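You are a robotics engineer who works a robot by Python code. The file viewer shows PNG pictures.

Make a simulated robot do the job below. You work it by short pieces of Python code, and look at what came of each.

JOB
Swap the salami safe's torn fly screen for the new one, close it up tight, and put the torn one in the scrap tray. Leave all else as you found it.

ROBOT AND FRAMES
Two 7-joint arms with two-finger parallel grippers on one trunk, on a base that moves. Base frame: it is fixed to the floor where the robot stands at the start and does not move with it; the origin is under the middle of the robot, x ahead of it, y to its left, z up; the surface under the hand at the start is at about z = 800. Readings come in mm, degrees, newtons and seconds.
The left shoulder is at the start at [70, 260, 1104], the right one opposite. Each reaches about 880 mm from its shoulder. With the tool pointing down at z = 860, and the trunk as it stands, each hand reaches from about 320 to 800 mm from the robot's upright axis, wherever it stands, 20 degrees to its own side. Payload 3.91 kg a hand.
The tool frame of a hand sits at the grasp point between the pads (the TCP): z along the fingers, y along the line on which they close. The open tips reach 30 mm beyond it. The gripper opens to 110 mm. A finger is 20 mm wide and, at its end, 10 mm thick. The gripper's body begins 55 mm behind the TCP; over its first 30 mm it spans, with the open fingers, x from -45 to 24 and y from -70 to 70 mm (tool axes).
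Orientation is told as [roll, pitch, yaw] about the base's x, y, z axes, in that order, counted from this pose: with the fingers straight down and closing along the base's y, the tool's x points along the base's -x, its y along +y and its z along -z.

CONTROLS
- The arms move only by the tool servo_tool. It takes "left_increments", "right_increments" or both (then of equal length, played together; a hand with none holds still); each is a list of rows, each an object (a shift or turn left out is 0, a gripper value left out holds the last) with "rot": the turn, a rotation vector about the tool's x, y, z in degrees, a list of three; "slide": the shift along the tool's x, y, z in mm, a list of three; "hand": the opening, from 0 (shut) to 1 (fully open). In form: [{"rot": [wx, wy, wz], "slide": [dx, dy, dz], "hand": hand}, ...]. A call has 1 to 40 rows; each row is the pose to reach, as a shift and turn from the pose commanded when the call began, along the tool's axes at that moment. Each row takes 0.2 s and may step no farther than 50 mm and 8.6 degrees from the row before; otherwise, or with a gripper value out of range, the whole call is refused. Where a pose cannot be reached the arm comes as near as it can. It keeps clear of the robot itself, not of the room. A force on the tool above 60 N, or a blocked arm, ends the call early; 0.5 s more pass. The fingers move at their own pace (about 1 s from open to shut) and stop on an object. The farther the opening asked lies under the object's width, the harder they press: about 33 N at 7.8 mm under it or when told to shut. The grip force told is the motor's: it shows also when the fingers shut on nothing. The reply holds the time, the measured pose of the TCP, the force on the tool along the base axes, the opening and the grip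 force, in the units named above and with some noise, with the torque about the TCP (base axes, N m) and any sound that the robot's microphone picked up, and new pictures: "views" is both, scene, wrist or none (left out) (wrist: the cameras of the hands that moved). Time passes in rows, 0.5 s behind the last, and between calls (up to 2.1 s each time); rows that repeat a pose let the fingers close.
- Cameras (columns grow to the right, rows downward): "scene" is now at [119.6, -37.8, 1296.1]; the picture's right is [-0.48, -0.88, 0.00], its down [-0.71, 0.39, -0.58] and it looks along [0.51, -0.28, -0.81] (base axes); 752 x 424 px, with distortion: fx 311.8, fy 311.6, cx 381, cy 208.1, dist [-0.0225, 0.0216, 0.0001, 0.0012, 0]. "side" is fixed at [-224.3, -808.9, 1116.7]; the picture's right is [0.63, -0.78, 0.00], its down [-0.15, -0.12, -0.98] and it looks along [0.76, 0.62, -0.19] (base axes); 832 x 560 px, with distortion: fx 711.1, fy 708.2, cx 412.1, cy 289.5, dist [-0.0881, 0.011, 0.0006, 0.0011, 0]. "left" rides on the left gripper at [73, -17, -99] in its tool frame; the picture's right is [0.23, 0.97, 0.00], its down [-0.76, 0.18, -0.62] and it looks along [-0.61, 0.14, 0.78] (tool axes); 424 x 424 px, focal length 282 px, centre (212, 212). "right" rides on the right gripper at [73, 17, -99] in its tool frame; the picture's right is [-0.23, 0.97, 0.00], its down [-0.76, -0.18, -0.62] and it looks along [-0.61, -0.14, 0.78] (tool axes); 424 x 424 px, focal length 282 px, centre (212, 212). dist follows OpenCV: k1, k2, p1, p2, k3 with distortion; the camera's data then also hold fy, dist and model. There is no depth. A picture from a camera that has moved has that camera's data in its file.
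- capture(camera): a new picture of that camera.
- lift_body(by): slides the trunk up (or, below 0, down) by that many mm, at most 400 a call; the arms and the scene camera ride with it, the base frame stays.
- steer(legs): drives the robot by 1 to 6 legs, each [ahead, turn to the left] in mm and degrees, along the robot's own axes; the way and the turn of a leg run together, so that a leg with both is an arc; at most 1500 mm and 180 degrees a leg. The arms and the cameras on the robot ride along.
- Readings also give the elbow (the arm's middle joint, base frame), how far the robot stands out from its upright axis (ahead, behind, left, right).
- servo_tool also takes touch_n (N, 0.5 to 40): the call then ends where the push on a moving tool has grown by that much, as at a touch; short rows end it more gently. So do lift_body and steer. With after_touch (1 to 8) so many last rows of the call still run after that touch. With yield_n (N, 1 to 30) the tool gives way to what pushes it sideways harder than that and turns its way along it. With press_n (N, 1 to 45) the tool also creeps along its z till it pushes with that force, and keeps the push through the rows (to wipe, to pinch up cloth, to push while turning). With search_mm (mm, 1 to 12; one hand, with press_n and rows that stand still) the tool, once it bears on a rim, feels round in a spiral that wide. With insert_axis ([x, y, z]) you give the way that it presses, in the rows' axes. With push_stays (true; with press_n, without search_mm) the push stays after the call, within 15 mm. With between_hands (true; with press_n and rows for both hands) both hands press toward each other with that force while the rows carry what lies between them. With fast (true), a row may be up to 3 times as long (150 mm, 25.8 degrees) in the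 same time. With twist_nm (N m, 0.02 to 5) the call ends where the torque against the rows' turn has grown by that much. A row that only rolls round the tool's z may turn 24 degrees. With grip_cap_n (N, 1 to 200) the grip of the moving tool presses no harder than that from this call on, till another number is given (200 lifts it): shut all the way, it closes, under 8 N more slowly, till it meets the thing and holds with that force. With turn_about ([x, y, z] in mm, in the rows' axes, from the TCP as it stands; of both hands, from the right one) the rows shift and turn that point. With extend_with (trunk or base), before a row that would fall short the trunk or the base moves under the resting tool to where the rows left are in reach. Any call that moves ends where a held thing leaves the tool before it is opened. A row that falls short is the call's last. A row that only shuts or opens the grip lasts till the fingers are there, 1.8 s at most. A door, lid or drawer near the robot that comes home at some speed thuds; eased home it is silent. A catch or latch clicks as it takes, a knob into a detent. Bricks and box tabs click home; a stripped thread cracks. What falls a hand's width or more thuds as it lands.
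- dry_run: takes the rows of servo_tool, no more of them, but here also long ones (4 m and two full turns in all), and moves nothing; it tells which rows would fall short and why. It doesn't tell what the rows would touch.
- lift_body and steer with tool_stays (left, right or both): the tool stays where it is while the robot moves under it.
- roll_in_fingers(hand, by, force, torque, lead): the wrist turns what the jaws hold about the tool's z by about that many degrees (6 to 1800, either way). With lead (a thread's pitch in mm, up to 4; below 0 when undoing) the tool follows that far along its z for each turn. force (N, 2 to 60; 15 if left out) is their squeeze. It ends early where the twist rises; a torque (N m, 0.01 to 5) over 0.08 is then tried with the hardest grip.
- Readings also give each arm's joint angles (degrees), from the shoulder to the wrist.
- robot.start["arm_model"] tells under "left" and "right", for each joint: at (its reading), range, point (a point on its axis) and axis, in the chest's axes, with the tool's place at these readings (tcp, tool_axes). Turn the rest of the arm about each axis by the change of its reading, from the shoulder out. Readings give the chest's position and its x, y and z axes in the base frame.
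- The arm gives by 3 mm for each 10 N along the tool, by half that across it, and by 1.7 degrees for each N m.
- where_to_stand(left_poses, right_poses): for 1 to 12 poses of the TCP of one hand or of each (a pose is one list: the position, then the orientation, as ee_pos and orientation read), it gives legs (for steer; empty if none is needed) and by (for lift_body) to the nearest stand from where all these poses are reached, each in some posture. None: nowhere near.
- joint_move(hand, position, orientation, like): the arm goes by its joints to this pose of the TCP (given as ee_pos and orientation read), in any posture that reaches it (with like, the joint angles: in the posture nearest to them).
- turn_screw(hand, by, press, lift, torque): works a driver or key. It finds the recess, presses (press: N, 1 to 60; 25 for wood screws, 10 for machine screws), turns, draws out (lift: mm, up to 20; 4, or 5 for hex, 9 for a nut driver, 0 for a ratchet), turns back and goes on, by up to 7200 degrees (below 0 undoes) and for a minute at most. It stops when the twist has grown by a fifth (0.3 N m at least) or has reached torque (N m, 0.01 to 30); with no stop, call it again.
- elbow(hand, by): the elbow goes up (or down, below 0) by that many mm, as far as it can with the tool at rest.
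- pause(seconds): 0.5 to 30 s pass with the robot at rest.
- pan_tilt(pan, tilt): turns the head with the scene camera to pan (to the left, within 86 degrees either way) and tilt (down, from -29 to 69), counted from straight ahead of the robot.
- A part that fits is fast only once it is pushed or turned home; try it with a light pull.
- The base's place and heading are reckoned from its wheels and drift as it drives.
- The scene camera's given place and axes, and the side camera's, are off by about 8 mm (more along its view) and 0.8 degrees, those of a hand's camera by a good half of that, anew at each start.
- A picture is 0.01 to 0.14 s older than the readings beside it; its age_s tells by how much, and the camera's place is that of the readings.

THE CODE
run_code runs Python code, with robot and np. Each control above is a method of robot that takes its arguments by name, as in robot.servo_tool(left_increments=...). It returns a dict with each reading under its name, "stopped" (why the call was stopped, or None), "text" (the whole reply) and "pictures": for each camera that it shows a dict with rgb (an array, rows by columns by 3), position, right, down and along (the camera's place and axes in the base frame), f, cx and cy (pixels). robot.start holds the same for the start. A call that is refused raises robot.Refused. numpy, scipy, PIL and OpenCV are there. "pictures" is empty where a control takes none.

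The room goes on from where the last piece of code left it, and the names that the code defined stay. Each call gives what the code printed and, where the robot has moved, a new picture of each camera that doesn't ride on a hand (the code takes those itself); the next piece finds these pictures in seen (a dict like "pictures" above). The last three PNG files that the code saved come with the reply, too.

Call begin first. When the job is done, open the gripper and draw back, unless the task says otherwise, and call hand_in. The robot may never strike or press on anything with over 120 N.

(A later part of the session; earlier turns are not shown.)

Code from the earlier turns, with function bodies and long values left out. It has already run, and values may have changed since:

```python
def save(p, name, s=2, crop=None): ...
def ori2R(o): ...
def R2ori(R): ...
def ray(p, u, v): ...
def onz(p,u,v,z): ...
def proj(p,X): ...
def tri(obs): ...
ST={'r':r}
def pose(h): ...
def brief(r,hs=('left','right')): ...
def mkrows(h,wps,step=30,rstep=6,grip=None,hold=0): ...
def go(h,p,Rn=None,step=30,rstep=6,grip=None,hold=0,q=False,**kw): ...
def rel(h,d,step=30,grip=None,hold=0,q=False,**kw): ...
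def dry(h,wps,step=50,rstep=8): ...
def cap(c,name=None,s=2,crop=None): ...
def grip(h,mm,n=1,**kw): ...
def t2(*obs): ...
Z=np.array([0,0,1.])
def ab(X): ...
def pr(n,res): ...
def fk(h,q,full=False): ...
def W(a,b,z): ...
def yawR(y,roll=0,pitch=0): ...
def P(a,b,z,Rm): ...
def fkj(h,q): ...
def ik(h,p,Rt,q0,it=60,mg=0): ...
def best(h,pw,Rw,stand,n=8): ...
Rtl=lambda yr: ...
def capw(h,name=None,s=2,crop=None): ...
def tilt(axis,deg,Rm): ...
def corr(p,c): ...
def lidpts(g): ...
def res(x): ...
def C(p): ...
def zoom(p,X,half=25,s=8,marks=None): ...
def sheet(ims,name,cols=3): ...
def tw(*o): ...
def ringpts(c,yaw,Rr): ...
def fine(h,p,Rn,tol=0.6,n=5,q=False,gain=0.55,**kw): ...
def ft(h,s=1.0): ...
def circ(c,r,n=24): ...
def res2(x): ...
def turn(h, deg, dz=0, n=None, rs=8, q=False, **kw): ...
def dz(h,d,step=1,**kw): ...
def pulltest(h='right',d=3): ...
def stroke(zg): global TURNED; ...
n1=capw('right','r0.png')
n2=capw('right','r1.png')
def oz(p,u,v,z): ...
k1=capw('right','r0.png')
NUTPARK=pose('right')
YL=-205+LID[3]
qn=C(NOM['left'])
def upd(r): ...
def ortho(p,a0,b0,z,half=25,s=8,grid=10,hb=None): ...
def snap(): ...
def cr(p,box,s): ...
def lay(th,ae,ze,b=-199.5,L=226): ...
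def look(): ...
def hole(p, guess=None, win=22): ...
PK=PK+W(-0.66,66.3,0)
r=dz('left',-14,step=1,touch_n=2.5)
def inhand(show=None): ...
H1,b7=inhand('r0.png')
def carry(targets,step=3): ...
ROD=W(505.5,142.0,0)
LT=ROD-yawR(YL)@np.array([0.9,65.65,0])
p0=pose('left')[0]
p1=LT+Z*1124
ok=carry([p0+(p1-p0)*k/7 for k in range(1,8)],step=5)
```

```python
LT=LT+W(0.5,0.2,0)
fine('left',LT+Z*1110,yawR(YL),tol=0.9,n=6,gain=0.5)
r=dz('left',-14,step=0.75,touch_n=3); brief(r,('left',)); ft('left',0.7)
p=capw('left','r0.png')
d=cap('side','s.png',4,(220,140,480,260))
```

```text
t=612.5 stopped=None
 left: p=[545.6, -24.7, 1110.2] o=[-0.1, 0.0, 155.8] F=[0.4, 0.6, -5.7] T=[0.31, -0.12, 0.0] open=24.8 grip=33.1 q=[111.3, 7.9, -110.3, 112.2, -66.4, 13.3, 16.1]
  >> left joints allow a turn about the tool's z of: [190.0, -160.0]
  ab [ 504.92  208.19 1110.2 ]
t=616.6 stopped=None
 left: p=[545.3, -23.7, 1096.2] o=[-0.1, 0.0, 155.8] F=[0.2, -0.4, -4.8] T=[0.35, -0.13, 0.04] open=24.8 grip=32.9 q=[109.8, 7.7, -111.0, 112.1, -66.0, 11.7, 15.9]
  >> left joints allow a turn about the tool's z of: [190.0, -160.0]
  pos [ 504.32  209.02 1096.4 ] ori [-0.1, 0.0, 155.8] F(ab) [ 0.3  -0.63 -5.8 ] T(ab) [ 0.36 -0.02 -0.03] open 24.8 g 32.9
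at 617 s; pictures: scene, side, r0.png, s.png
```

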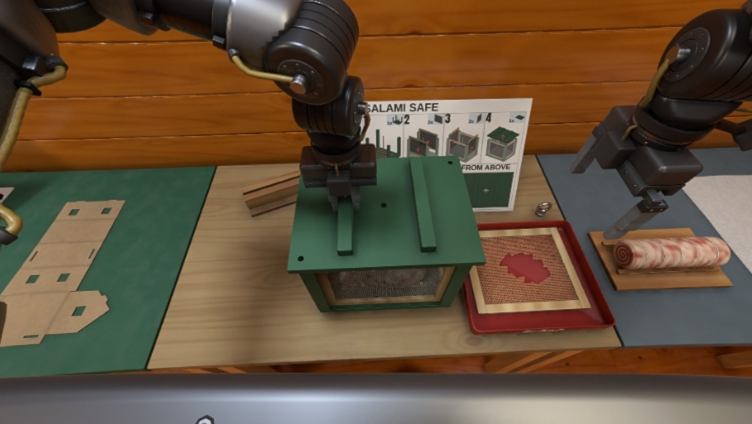

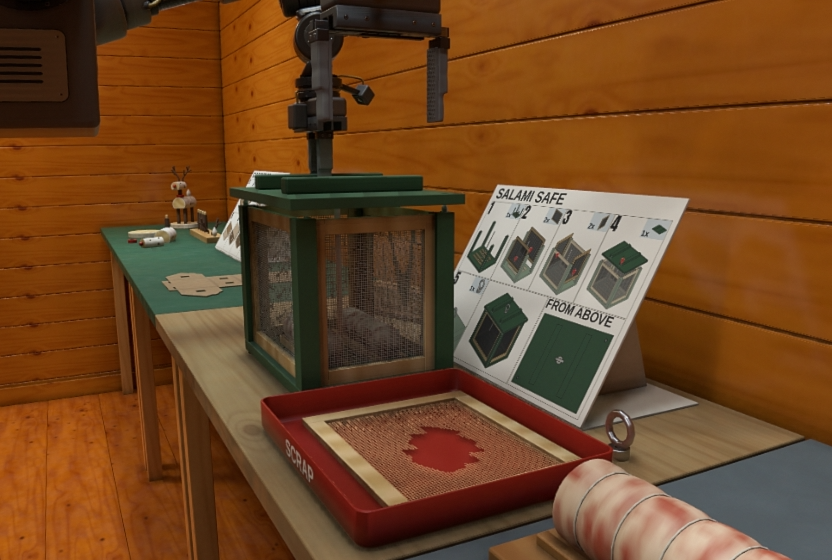

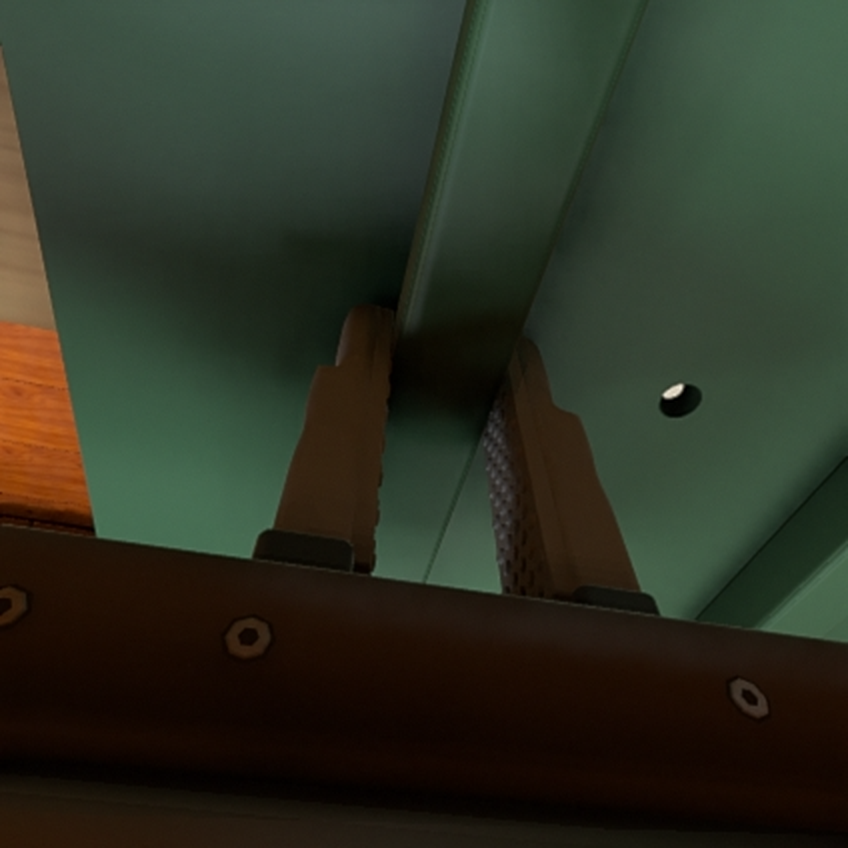

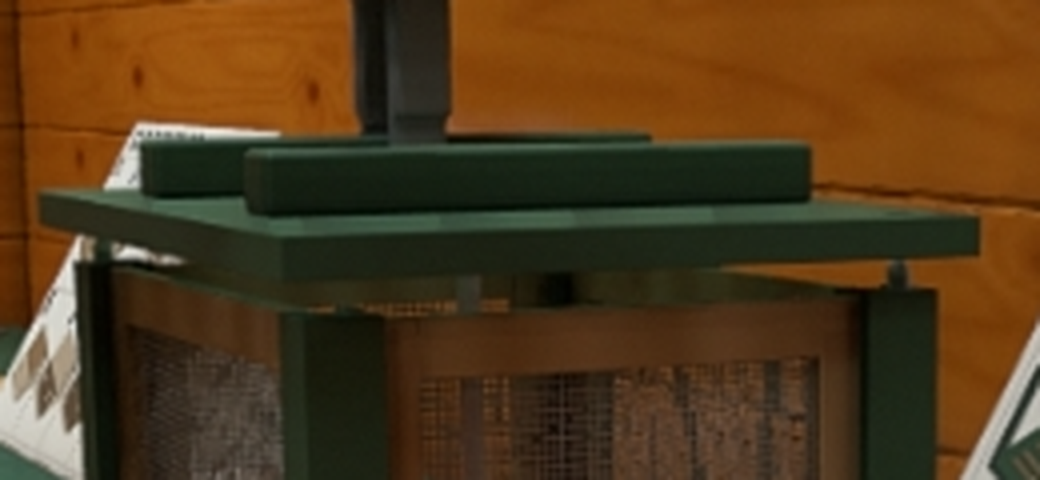

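```python
r=dz('left',-17,step=0.75,touch_n=7); brief(r,('left',)); ft('left',0.7)
p=capw('left','r0.png')
d=cap('side','s.png',4,(220,140,480,260))
```

```text
t=622.1 stopped=stopped in row 22 (left hand): the force on the tool changed by as much as was asked; the commanded pose now lies on the row's line, as far along as the tool got
 left: p=[544.3, -23.3, 1084.0] o=[0.3, 0.2, 155.5] F=[2.0, -1.0, -3.9] T=[0.2, -0.12, -0.04] open=24.8 grip=33.2 q=[108.3, 7.8, -111.6, 112.3, -65.6, 9.5, 15.7]
  >> left joints allow a turn about the tool's z of: [190.0, -160.0] | stopped in row 22 (left hand): the force on the tool changed by as much as was asked; the commanded pose now lies on the row's line, as far along as the tool got
  pos [ 503.19  208.82 1083.9 ] ori [0.2, 0.2, 155.5] F(ab) [ 1.83  1.52 -5.3 ] T(ab) [ 0.31 -0.04 -0.05] open 24.8 g 33.2
at 623 s; pictures: scene, side, r0.png, s.png
```

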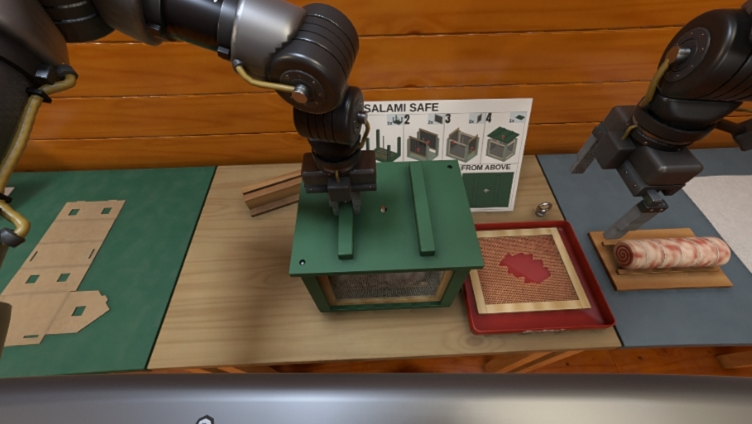

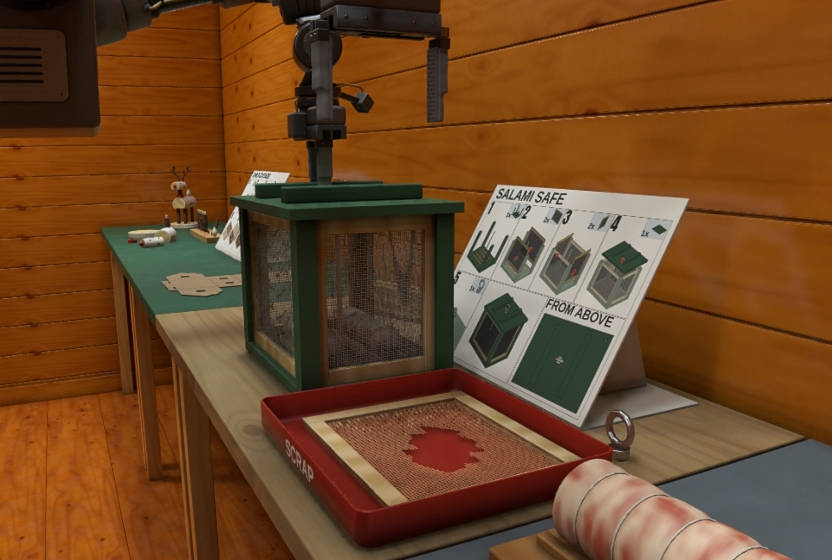

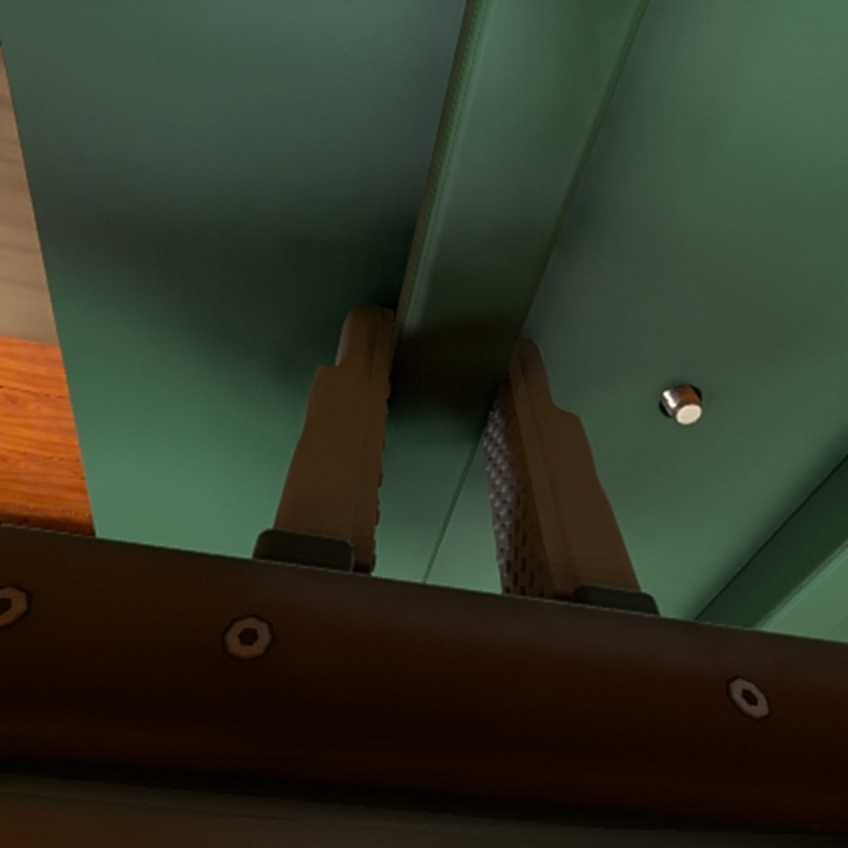

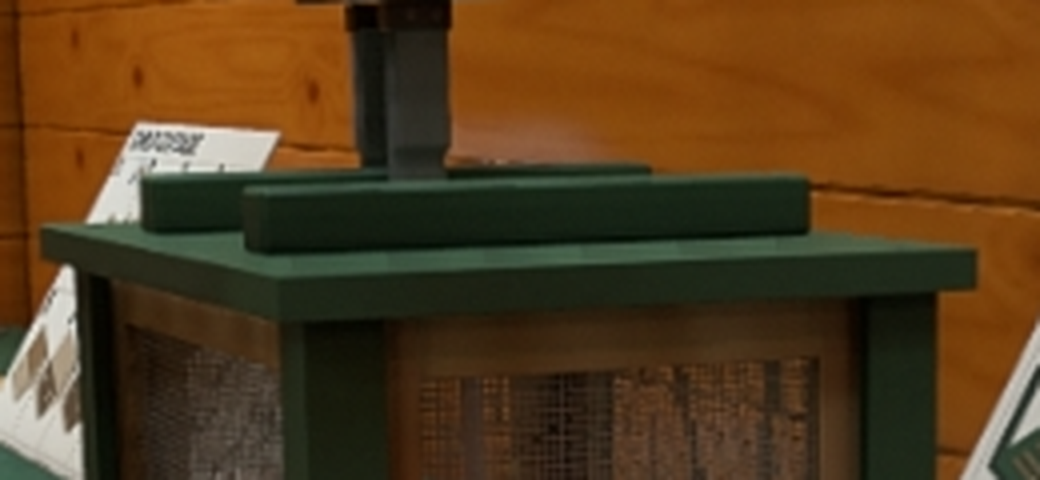

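```python
dz('left',-1.5,step=0.5); ft('left',0.5)
upd(robot.servo_tool(left_increments=[{'hand':x/110} for x in (22,26,30,40,50)]))
dz('left',60,step=8)
go('left',W(480,480,1250),yawR(YL),q=True)
cz=ST['r']['chest position'][2]; print(cz)
if abs(cz-1303)>5: upd(robot.lift_body(by=1303-cz,tool_stays='both'))
NP,NR=NUTPARK; print(ab(NP),R2ori(NR))
go('right',W(600,-305,1150),yawR(65.1),q=True,grip=36/110)
go('right',NP+Z*90,yawR(65.1),q=True)
fine('right',NP+Z*50,yawR(65.1))
k3=capw('right','r0.png')
```

```text
pos [ 503.19  208.82 1083.9 ] ori [0.3, 0.2, 155.5] F(ab) [2.53 0.74 0.9 ] T(ab) [ 0.3 -0.   0. ] open 24.8 g 33.3
1329.7
[ 650.24 -304.09  844.5 ] [ 0.   0.1 65.1]
t=640.2 stopped=None
 right: p=[459.9, -549.7, 894.7] o=[0.0, 0.0, 64.9] F=[0.9, 0.2, -0.8] T=[0.0, 0.02, 0.02] open=35.5 grip=0.1 q=[85.3, 34.6, -122.2, 54.2, -58.5, 16.3, 23.4]
  >> right joints allow a turn about the tool's z of: [170.0, -210.0]
  ab [ 649.12 -303.84  894.7 ]
at 640 s; pictures: scene, side, r0.png
```

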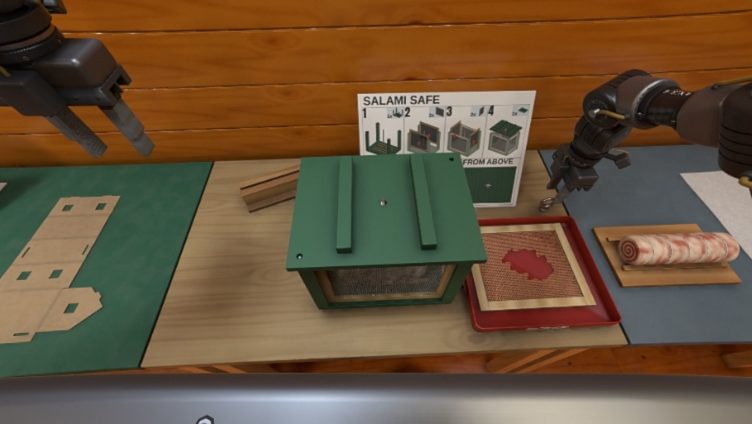

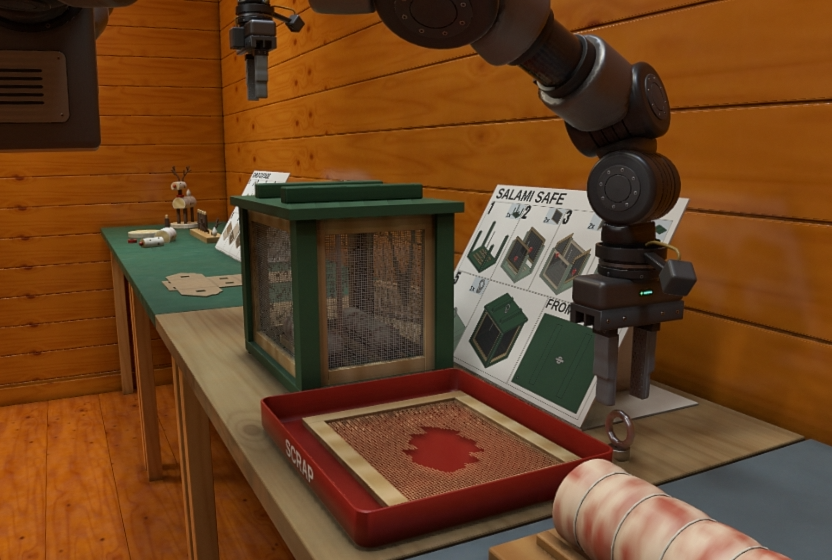

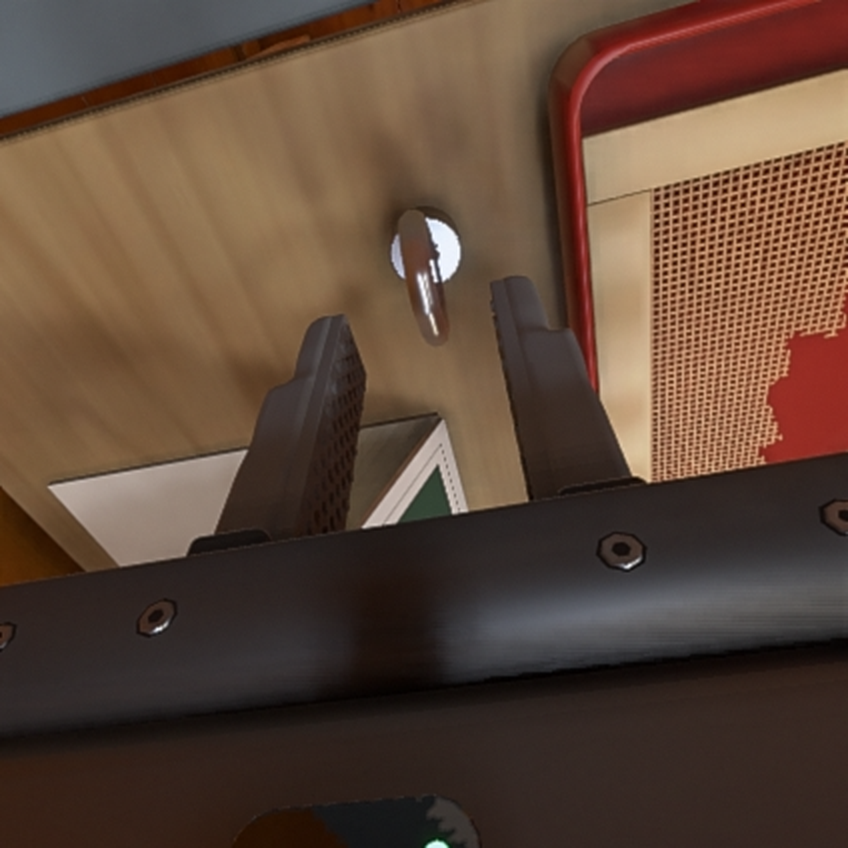

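```python
go('right',NP,yawR(65.1),step=5,touch_n=3,q=True)
upd(robot.servo_tool(right_increments=[{'hand':20/110}]))
fine('right',NP,yawR(65.1),tol=0.6,n=8,gain=0.5)
k4=capw('right')
upd(robot.servo_tool(right_increments=[{'hand':x/110} for x in (16,12,8,4,0,0,0)])); ft('right',0.7)
NG=pose('right'); print(ab(NG[0]-NP))
dz('right',30,step=4); ft('right',0.5)
k5=capw('right')
sheet([cr(p,(175,120,255,240),6) for p in (n2,k1,k5)],'z.png',3)
```

```text
t=647.8 stopped=None
 right: p=[461.2, -550.2, 844.8] o=[-0.3, -0.1, 65.0] F=[0.1, 1.2, -1.0] T=[0.0, -0.01, 0.0] open=19.8 grip=0.1 q=[78.7, 31.1, -122.4, 45.8, -54.0, 17.8, 21.4]
  >> right joints allow a turn about the tool's z of: [190.0, -210.0]
  ab [ 650.51 -303.74  844.8 ]
  pos [ 650.07 -303.73  844.3 ] ori [-0.2, 0.2, 65.2] F(ab) [-0.04  0.09  0.7 ] T(ab) [-0.04  0.04 -0.01] open 7.9 g 15.2
[-0.17  0.36 -0.2 ]
  pos [ 650.71 -302.98  874.5 ] ori [-0.2, 0.2, 65.2] F(ab) [-0.27  0.1  -1.2 ] T(ab) [-0.02  0.02 -0.02] open 7.9 g 15.3
at 658 s; pictures: scene, side, z.png
```

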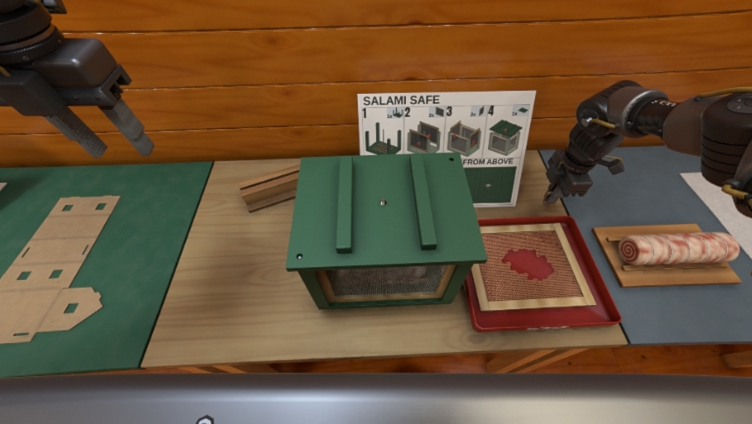

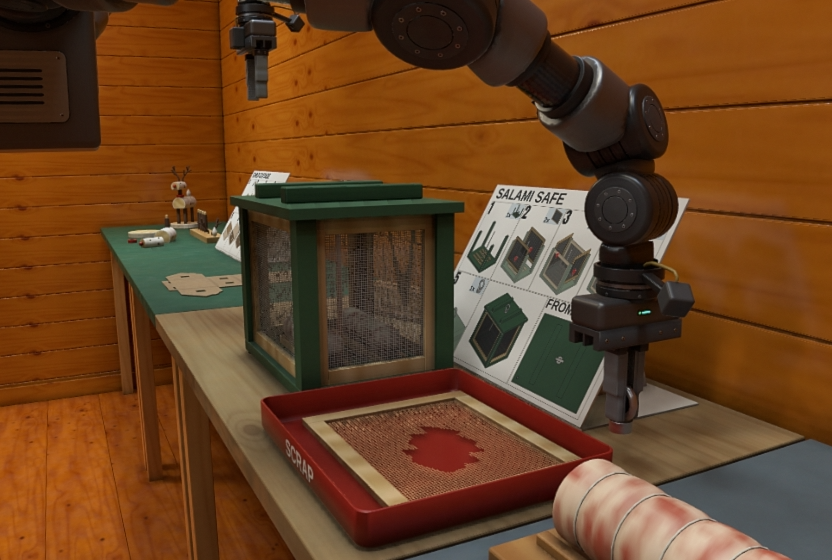

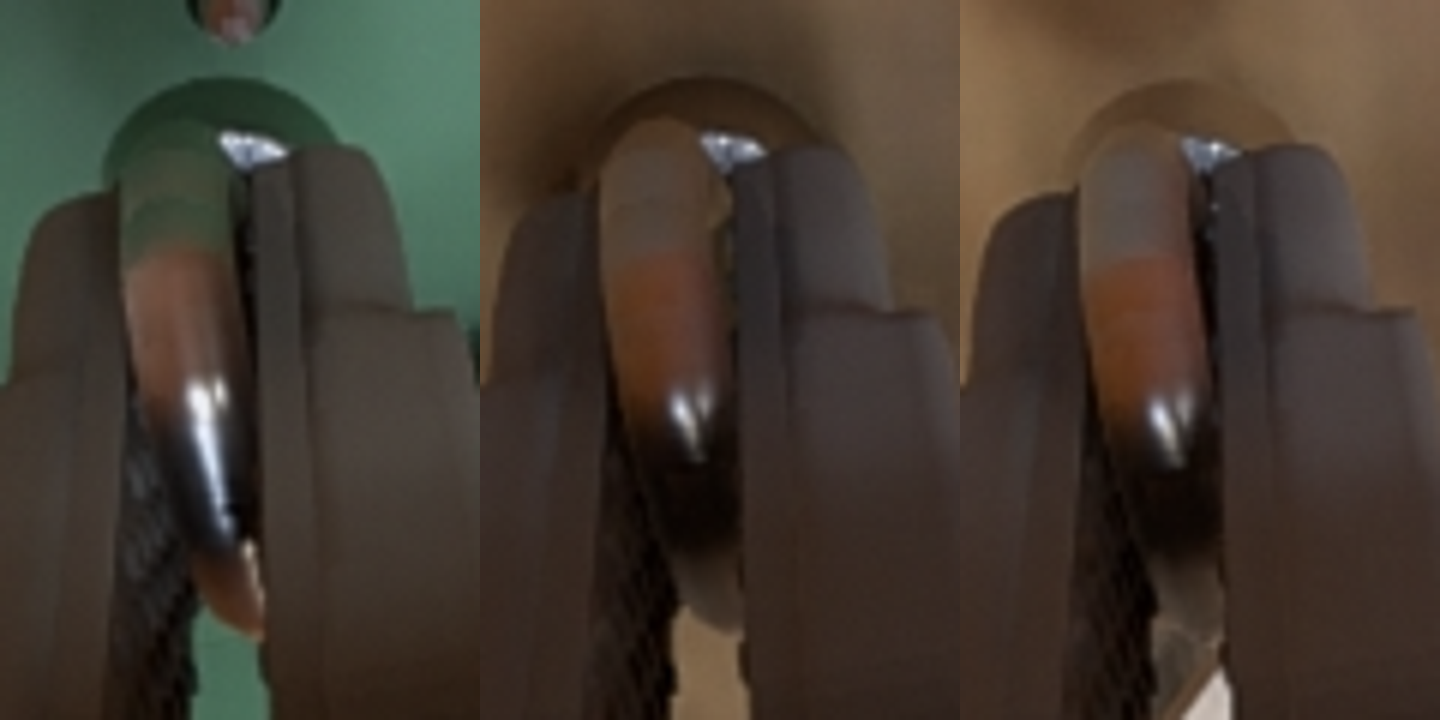

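```python
go('right',W(640,-305,1150),yawR(65),q=True)
go('right',W(520,-100,1190),yawR(152),q=True)
NT=W(506.0,142.8,0)
go('right',NT+Z*1170,yawR(242.5),q=True)
fine('right',NT+Z*1147,yawR(242.5),tol=0.8)
n3=capw('right')
print('rod now',ab(onz(C(n3),*[x/2 for x in (424,247)],1061.5)),'(px guess) ; before',ab(onz(C(n1),212,123.5,1061.5)))
sheet([cr(p,(180,100,245,165),8) for p in (n1,n3)],'z.png',2)
print(ab(n1['tp']),ab(n3['tp']))
```

```text
t=670.2 stopped=None
 right: p=[519.0, -84.4, 1145.7] o=[-0.2, 0.2, -117.8] F=[-0.5, -1.3, -0.8] T=[0.0, -0.03, 0.0] open=7.9 grip=15.4 q=[122.7, -1.0, -113.8, 104.9, -58.0, 25.6, -73.0]
  >> right joints allow a turn about the tool's z of: [250.0, -110.0]
  ab [ 506.04  142.85 1145.7 ]
rod now [ 505.54  142.16 1061.5 ] (px guess) ; before [ 504.8   141.38 1061.5 ]
[ 505.24  142.91 1146.9 ] [ 506.04  142.85 1145.7 ]
at 670 s; pictures: scene, side, z.png
```

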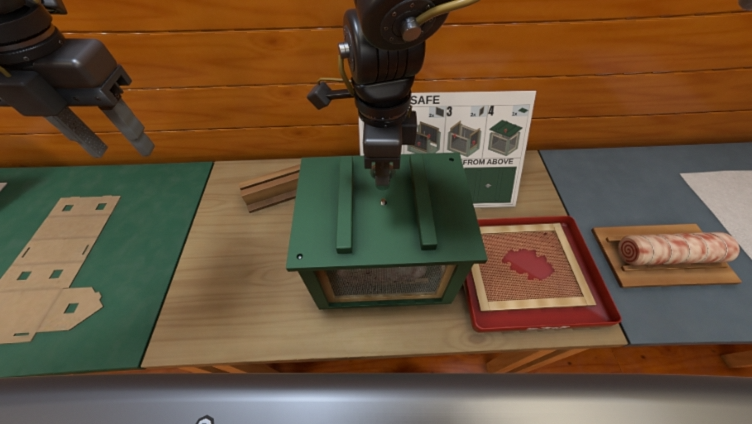

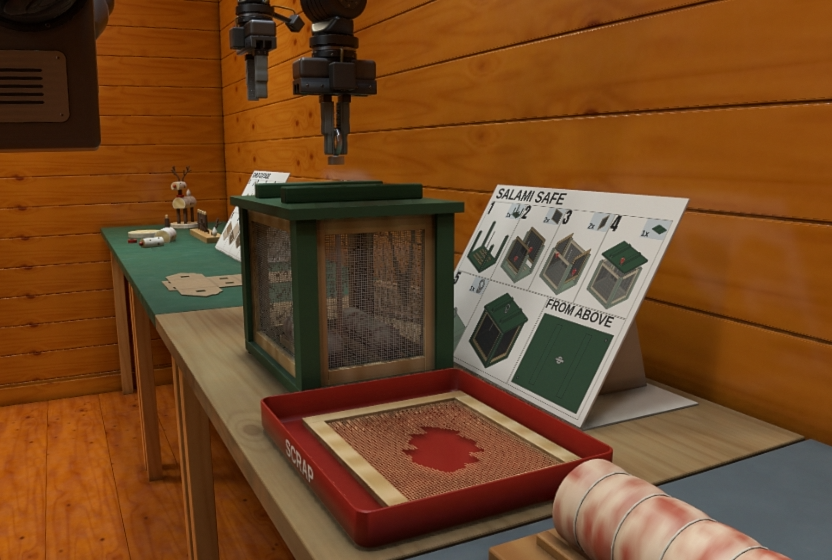

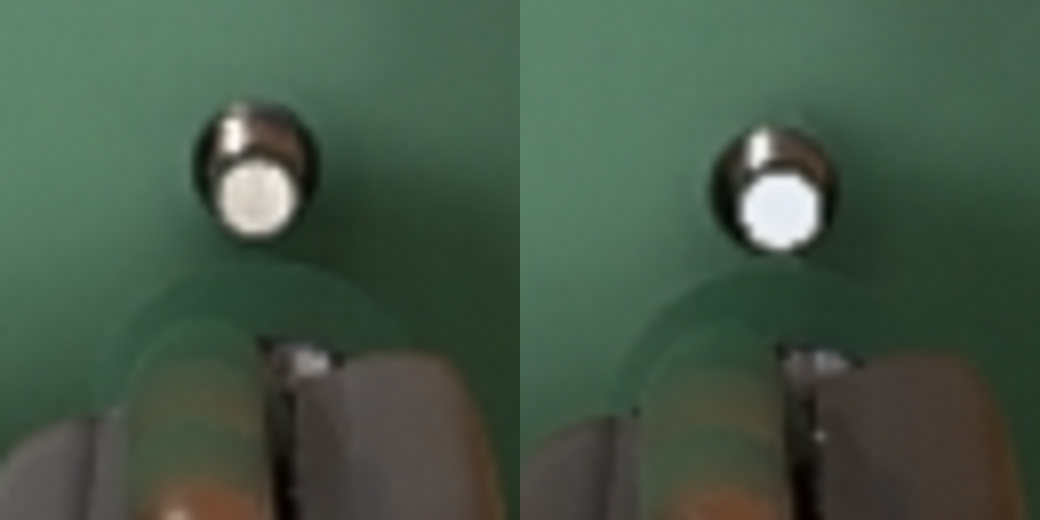

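```python
print(ab(onz(C(n1),212.25,124.6,1061)),ab(onz(C(n3),212.5,126.4,1061)))
NT=W(506.2,142.6,0)
go('right',NT+Z*1114,yawR(242.5),step=5,q=True)
fine('right',NT+Z*1113,yawR(242.5),tol=0.7,n=6,gain=0.5)
r=dz('right',-13,step=0.6,touch_n=3); brief(r,('right',)); ft('right',1.0)
n4=capw('right','r0.png')
```

```text
[ 504.7   140.42 1061.  ] [ 505.25  139.96 1061.  ]
t=673.5 stopped=None
 right: p=[519.6, -85.1, 1113.0] o=[0.2, -0.2, -117.5] F=[0.0, 0.0, -1.1] T=[-0.03, -0.04, -0.02] open=7.9 grip=15.7 q=[119.1, -1.9, -115.8, 105.1, -57.3, 21.4, -73.1]
  >> right joints allow a turn about the tool's z of: [250.0, -110.0]
  ab [ 506.88  142.47 1113.  ]
t=677.1 stopped=stopped in row 15 (right hand): the force on the tool changed by as much as was asked; the commanded pose now lies on the row's line, as far along as the tool got
 right: p=[519.0, -84.3, 1104.2] o=[0.0, -0.2, -117.4] F=[-2.2, 0.9, 1.1] T=[0.02, 0.11, 0.03] open=7.9 grip=15.5 q=[118.0, -2.2, -116.2, 105.0, -57.0, 20.4, -73.1]
  >> right joints allow a turn about the tool's z of: [250.0, -110.0] | stopped in row 15 (right hand): the force on the tool changed by as much as was asked; the commanded pose now lies on the row's line, as far along as the tool got
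  pos [ 506.    142.94 1104.2 ] ori [0.0, -0.2, -117.4] F(ab) [-2.62  0.65 -0.3 ] T(ab) [ 0.02  0.12 -0.02] open 7.9 g 15.4
at 678 s; pictures: scene, side, r0.png
```

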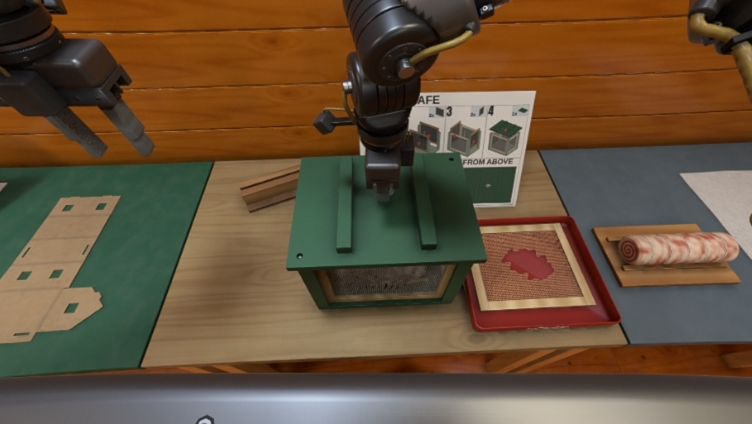

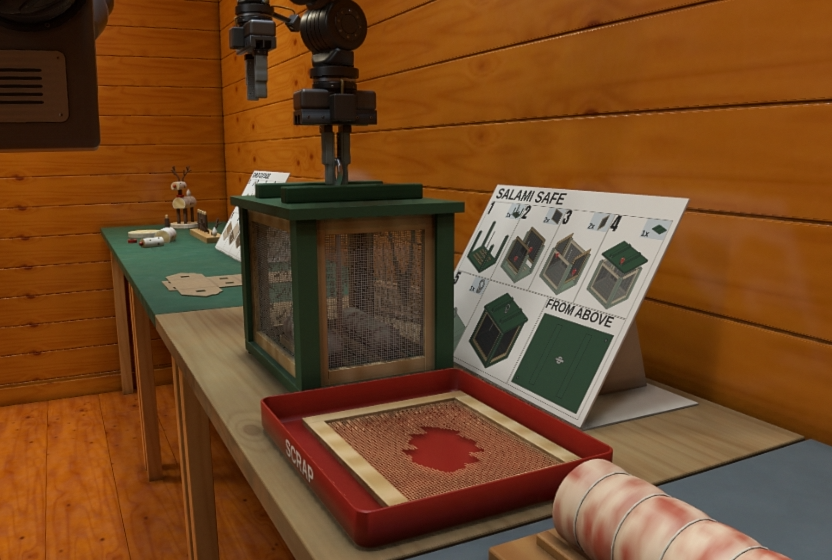

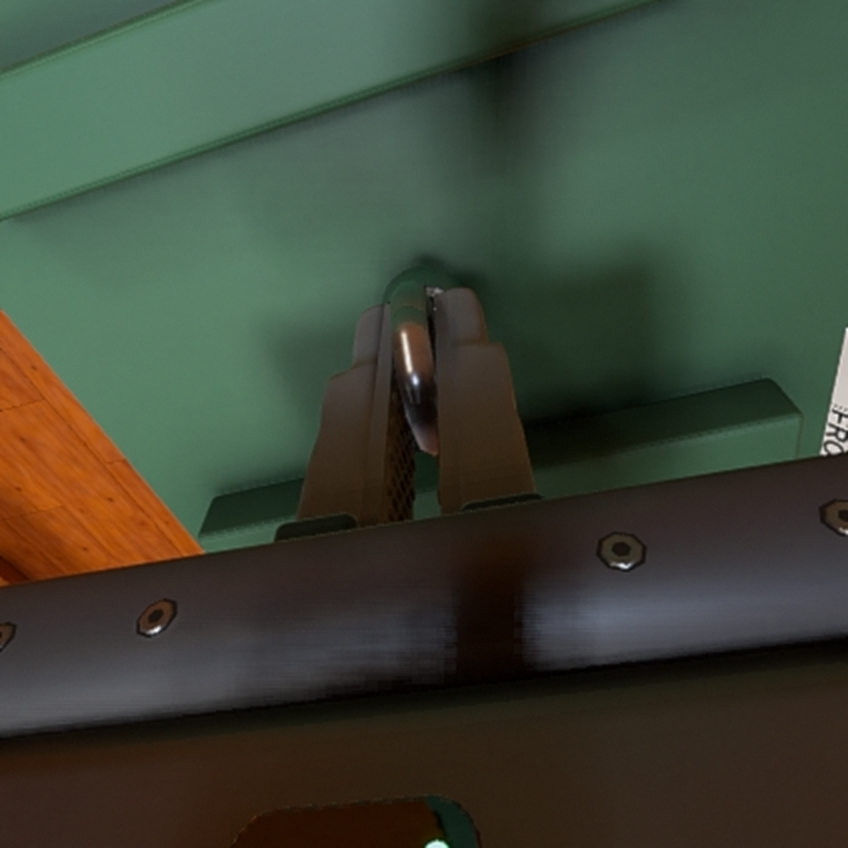

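```python
r=turn('right',40,rs=6,press_n=4,twist_nm=0.25); ft('right',0.7)
r=turn('right',-110,rs=8,press_n=4,twist_nm=0.25); ft('right',0.7)
if not r['stopped']:
    r=turn('right',-110,rs=8,press_n=4,twist_nm=0.25); ft('right',0.7)
dz('right',1.0); ft('right',0.7)
m,f=pulltest(d=2.5)
p=capw('right','r0.png')
```

```text
t=679.1 stopped=stopped in row 3 (right hand): the torque grew by the amount asked; the commanded pose is now the measured one
 right: p=[519.2, -83.9, 1104.2] o=[-0.1, -0.1, -113.7] F=[-0.6, -0.7, -0.1] T=[0.01, 0.03, -0.34] open=7.8 grip=29.2 q=[118.1, -2.2, -116.2, 105.2, -56.8, 20.3, -76.6]
  >> right joints allow a turn about the tool's z of: [250.0, -100.0] | stopped in row 3 (right hand): the torque grew by the amount asked; the commanded pose is now the measured one
  pos [ 506.01  143.38 1104.2 ] ori [-0.1, -0.1, -113.7] F(ab) [-1.08 -0.06  0.7 ] T(ab) [ 0.    0.   -0.41] open 7.6 g 29.5
t=683.1 stopped=None
 right: p=[520.5, -85.7, 1103.6] o=[0.0, -0.1, 137.3] F=[-0.4, -0.8, 2.9] T=[0.05, -0.01, 0.07] open=7.5 grip=28.8 q=[109.2, 0.9, -104.0, 103.2, -72.3, 15.8, 28.1]
  >> right joints allow a turn about the tool's z of: [140.0, -210.0]
  pos [ 507.95  142.3  1103.6 ] ori [0.2, -0.1, 137.1] F(ab) [0.54 0.03 3.2 ] T(ab) [0.01 0.02 0.03] open 7.5 g 28.6
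t=687.0 stopped=None
 right: p=[518.1, -86.6, 1103.5] o=[0.0, 0.0, 27.2] F=[-2.9, -0.3, 2.3] T=[0.07, 0.0, 0.08] open=7.5 grip=28.5 q=[101.7, 1.8, -93.5, 101.8, -84.5, 10.8, 135.8]
  >> right joints allow a turn about the tool's z of: [30.0, -320.0]
  pos [ 506.16  140.47 1103.5 ] ori [0.0, 0.0, 27.2] F(ab) [-2.43 -2.13  2.1 ] T(ab) [ 0.03 -0.02  0.07] open 7.5 g 28.7
  pos [ 506.16  140.47 1103.5 ] ori [0.0, 0.0, 27.2] F(ab) [-3.61 -2.68  2.1 ] T(ab) [0.02 0.01 0.01] open 7.5 g 28.7
   pull: z 1103.5 -> 1103.5, Fz -2.3
at 691 s; pictures: scene, side, r0.png
```

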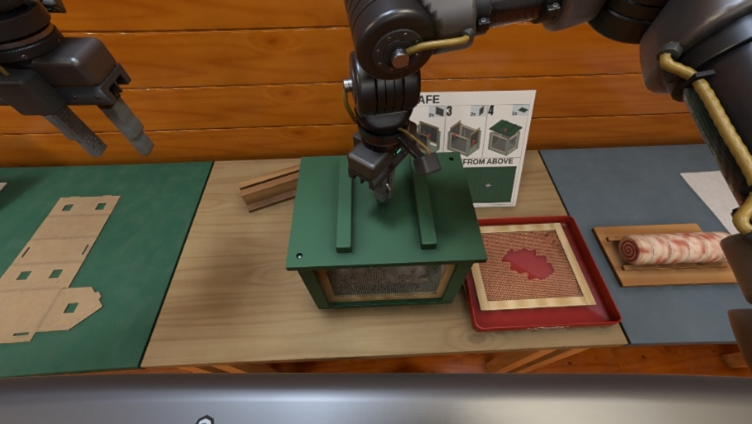

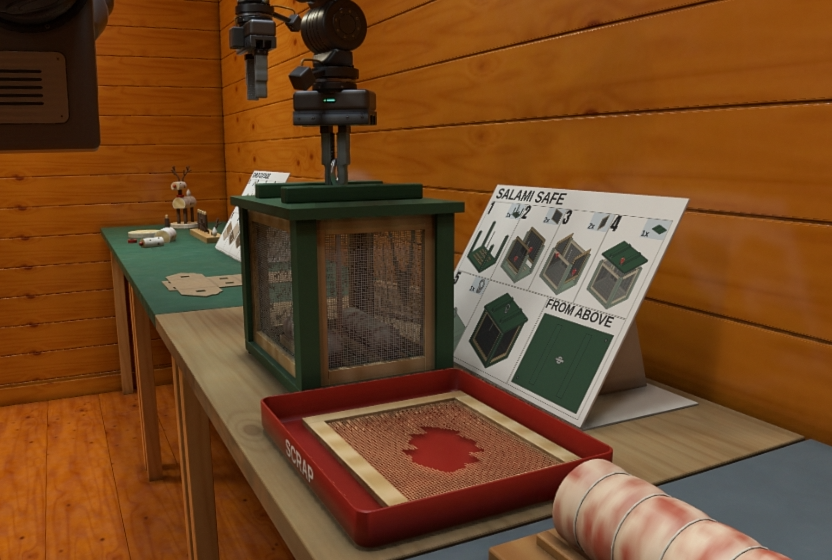

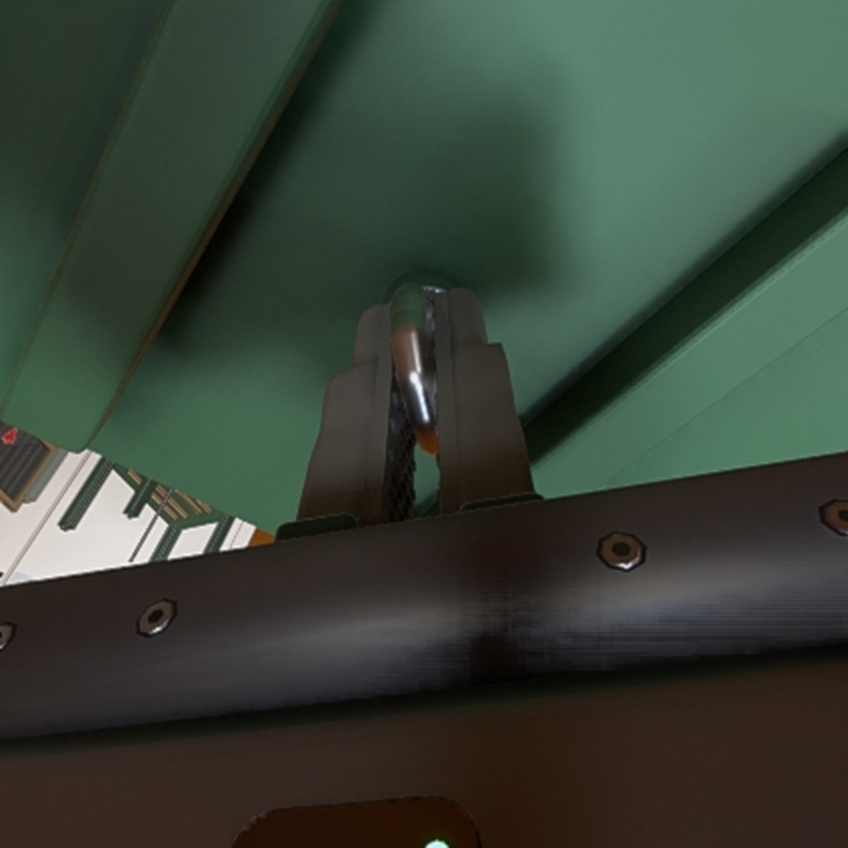

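```python
m,f=pulltest(d=1.5)
dz('right',-2.5); ft('right',0.5)
ON=215.0; AX=W(505.9,142.2,0)
def stroke_on(y_from,deg,tw_=0.3):
    global ON
    upd(robot.servo_tool(right_increments=[{'hand':54/110}]))
    y0=R2ori(pose('right')[1])[2]
    turn('right',(y_from-y0)%360,rs=20,q=True)
    fine('right',AX+Z*max(1099.3,1104.6-ON/360*1.1),yawR(y_from),q=True,n=4,tol=0.8)
    upd(robot.servo_tool(right_increments=[{'hand':16/110}]))
    upd(robot.servo_tool(right_increments=[{'hand':0}]))
    ft('right',0.5); ya=R2ori(pose('right')[1])[2]
    r=turn('right',-deg,dz=-deg/360*1.2,rs=8,twist_nm=tw_,q=True)
    yb=R2ori(pose('right')[1])[2]; ON+=(ya-yb)%360
    ft('right',0.5); print('ON',ON)
    return r
if m<0.8 and f<-3.5:
    r=stroke_on(207.2,145)
    for k in range(3):
        if r['stopped']: break
        r=stroke_on(242.2,180)
p=capw('right','r0.png')
```

```text
pull: z 1103.5 -> 1103.5, Fz -5.7
  pos [ 506.16  140.47 1103.5 ] ori [0.0, 0.0, 27.1] F(ab) [-1.75 -1.7  -1.6 ] T(ab) [ 0.04 -0.02  0.01] open 7.5 g 28.9
  pos [ 505.27  142.38 1103.8 ] ori [0.1, 0.1, -153.0] F(ab) [-1.96  1.84 -0.9 ] T(ab) [0.02 0.02 0.06] open 7.5 g 33.5
  pos [ 505.23  142.47 1103.3 ] ori [0.0, 0.0, 62.0] F(ab) [-1.13  2.67  0.2 ] T(ab) [0.04 0.03 0.04] open 7.5 g 33.2
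ON 359.9
  pos [ 506.66  142.47 1103.5 ] ori [-0.1, 0.0, -117.9] F(ab) [-0.8   0.07  0.7 ] T(ab) [ 0.03 -0.05 -0.03] open 7.4 g 32.7
  pos [ 505.17  141.89 1103.2 ] ori [0.0, -0.1, 62.0] F(ab) [-0.57  2.16  2.7 ] T(ab) [-0.01  0.    0.07] open 7.4 g 33.4
ON 539.8
  pos [ 505.37  142.64 1104.4 ] ori [-0.1, -0.1, -118.0] F(ab) [-1.06  0.39  0.9 ] T(ab) [-0.01 -0.07  0.01] open 7.7 g 32.8
  pos [ 504.85  141.85 1102.  ] ori [0.1, -0.1, 62.0] F(ab) [ 0.47 -0.77  3.1 ] T(ab) [-0.04 -0.03  0.03] open 7.7 g 32.7
ON 719.5999999999999
  pos [ 505.9   142.45 1102.2 ] ori [0.0, -0.2, -117.9] F(ab) [-1.11  0.48 -0.2 ] T(ab) [ 0.    0.   -0.02] open 7.4 g 32.9
  pos [ 506.13  141.23 1102.  ] ori [0.1, 0.1, 62.2] F(ab) [-0.41 -3.39  0.4 ] T(ab) [0.06 0.01 0.01] open 7.4 g 33.0
ON 899.4999999999999
at 743 s; pictures: scene, side, r0.png
```

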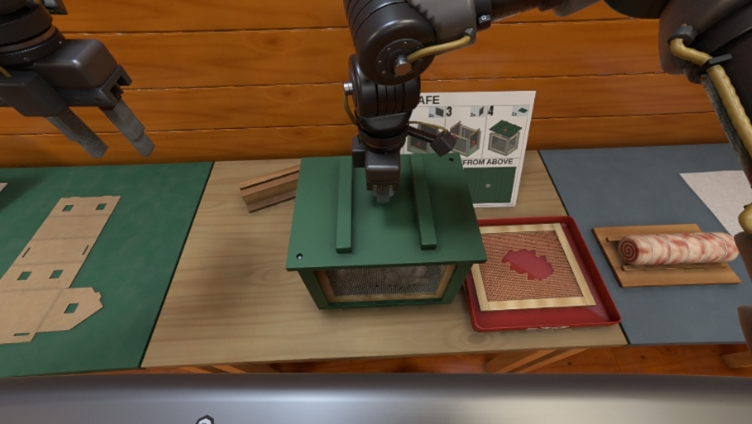

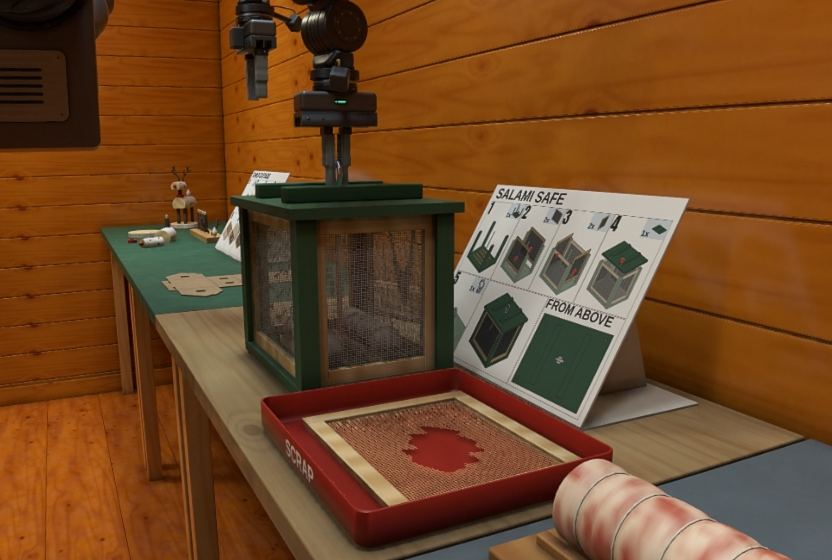

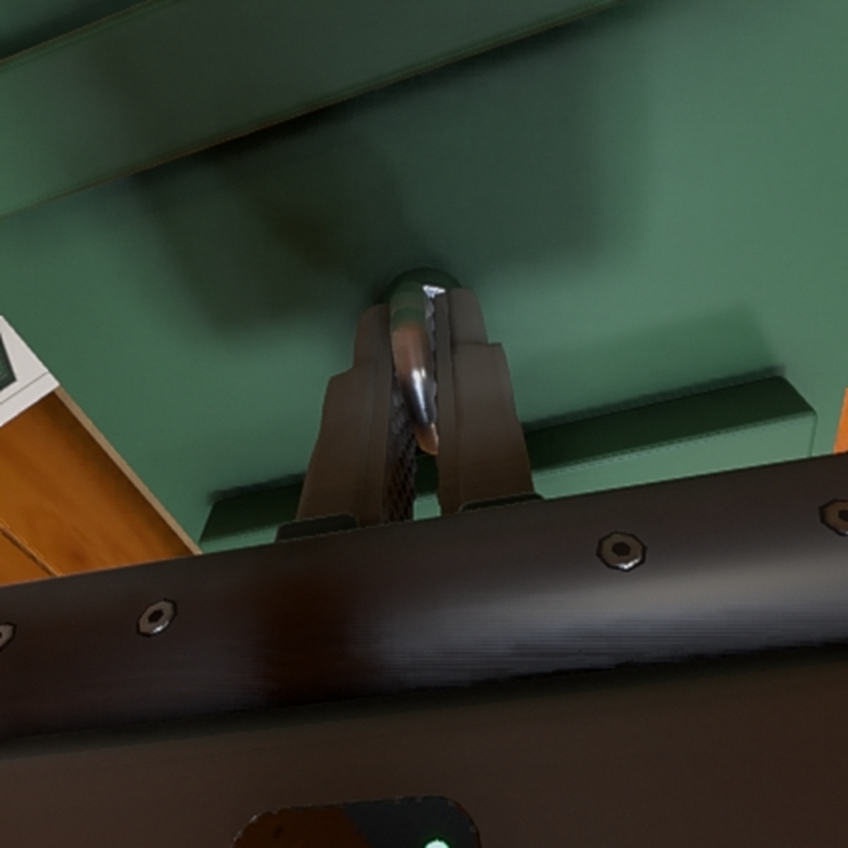

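```python
for k in range(7):
    r=stroke_on(242.2,180,tw_=0.2)
    if r['stopped']: break
p=capw('right','r0.png')
```

```text
pos [ 505.95  142.8  1100.2 ] ori [0.0, 0.0, -118.2] F(ab) [-2.49  0.6   0.1 ] T(ab) [0.02 0.09 0.01] open 7.5 g 33.0
  pos [ 505.52  141.61 1100.6 ] ori [0.0, 0.1, 61.6] F(ab) [-1.2  -4.53 -0.1 ] T(ab) [ 0.07 -0.04  0.03] open 7.5 g 32.5
ON 1079.3999999999999
  pos [ 505.6   143.08 1101.  ] ori [-0.1, 0.1, -117.6] F(ab) [-2.31  0.47  0.7 ] T(ab) [ 0.01  0.05 -0.03] open 7.6 g 32.7
  pos [ 504.95  140.46 1099.  ] ori [0.0, 0.0, 61.9] F(ab) [-4.3  -0.24 -0.1 ] T(ab) [-0.27  0.05 -0.02] open 7.6 g 33.1
ON 1259.8
  pos [ 506.33  141.99 1102.  ] ori [0.2, -0.3, -117.9] F(ab) [ 0.06  0.58 -0.6 ] T(ab) [0.   0.09 0.02] open 7.7 g 33.0
  pos [ 507.25  141.2  1100.5 ] ori [0.0, -0.1, 62.1] F(ab) [-0.6  -2.49  0.7 ] T(ab) [-0.24 -0.15 -0.05] open 7.7 g 33.3
ON 1439.8
  pos [ 505.55  142.95 1099.9 ] ori [0.0, -0.1, -117.8] F(ab) [-1.5  -2.46  1.3 ] T(ab) [0.4  0.1  0.03] open 7.6 g 33.0
  pos [ 506.48  142.61 1099.1 ] ori [0.0, 0.1, 61.9] F(ab) [-1.78 -2.81 -0.3 ] T(ab) [-0.29 -0.11 -0.02] open 7.6 g 32.9
ON 1619.8
  pos [ 504.9   141.98 1100.4 ] ori [0.0, 0.4, -117.7] F(ab) [-0.77 -0.25  0.9 ] T(ab) [ 0.05 -0.08 -0.05] open 7.7 g 32.8
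  pos [ 504.82  142.39 1099.4 ] ori [0.0, 0.2, 62.1] F(ab) [-1.32  4.24 -0.2 ] T(ab) [-0.42 -0.05  0.09] open 7.7 g 32.9
ON 1799.8
  pos [ 507.3   142.99 1101.  ] ori [0.0, 0.2, -117.7] F(ab) [-2.24 -0.16 -0.2 ] T(ab) [-0.04  0.01 -0.08] open 7.5 g 33.1
t=814.0 stopped=stopped in row 3 (right hand): the torque grew by the amount asked; the commanded pose is now the measured one
 right: p=[520.4, -85.0, 1101.0] o=[0.0, 0.0, -134.8] F=[-0.5, 0.5, -0.7] T=[-0.01, 0.04, -0.19] open=7.5 grip=33.1 q=[122.0, -4.5, -123.1, 105.9, -47.7, 21.7, -53.0]
  >> right joints allow a turn about the tool's z of: [230.0, -120.0] | stopped in row 3 (right hand): the torque grew by the amount asked; the commanded pose is now the measured one
  pos [ 507.57  142.89 1101.  ] ori [0.0, 0.1, -134.7] F(ab) [-0.49  0.1   0.8 ] T(ab) [ 0.   -0.08 -0.16] open 7.5 g 33.1
ON 1816.8999999999999
at 815 s; pictures: scene, side, r0.png
```

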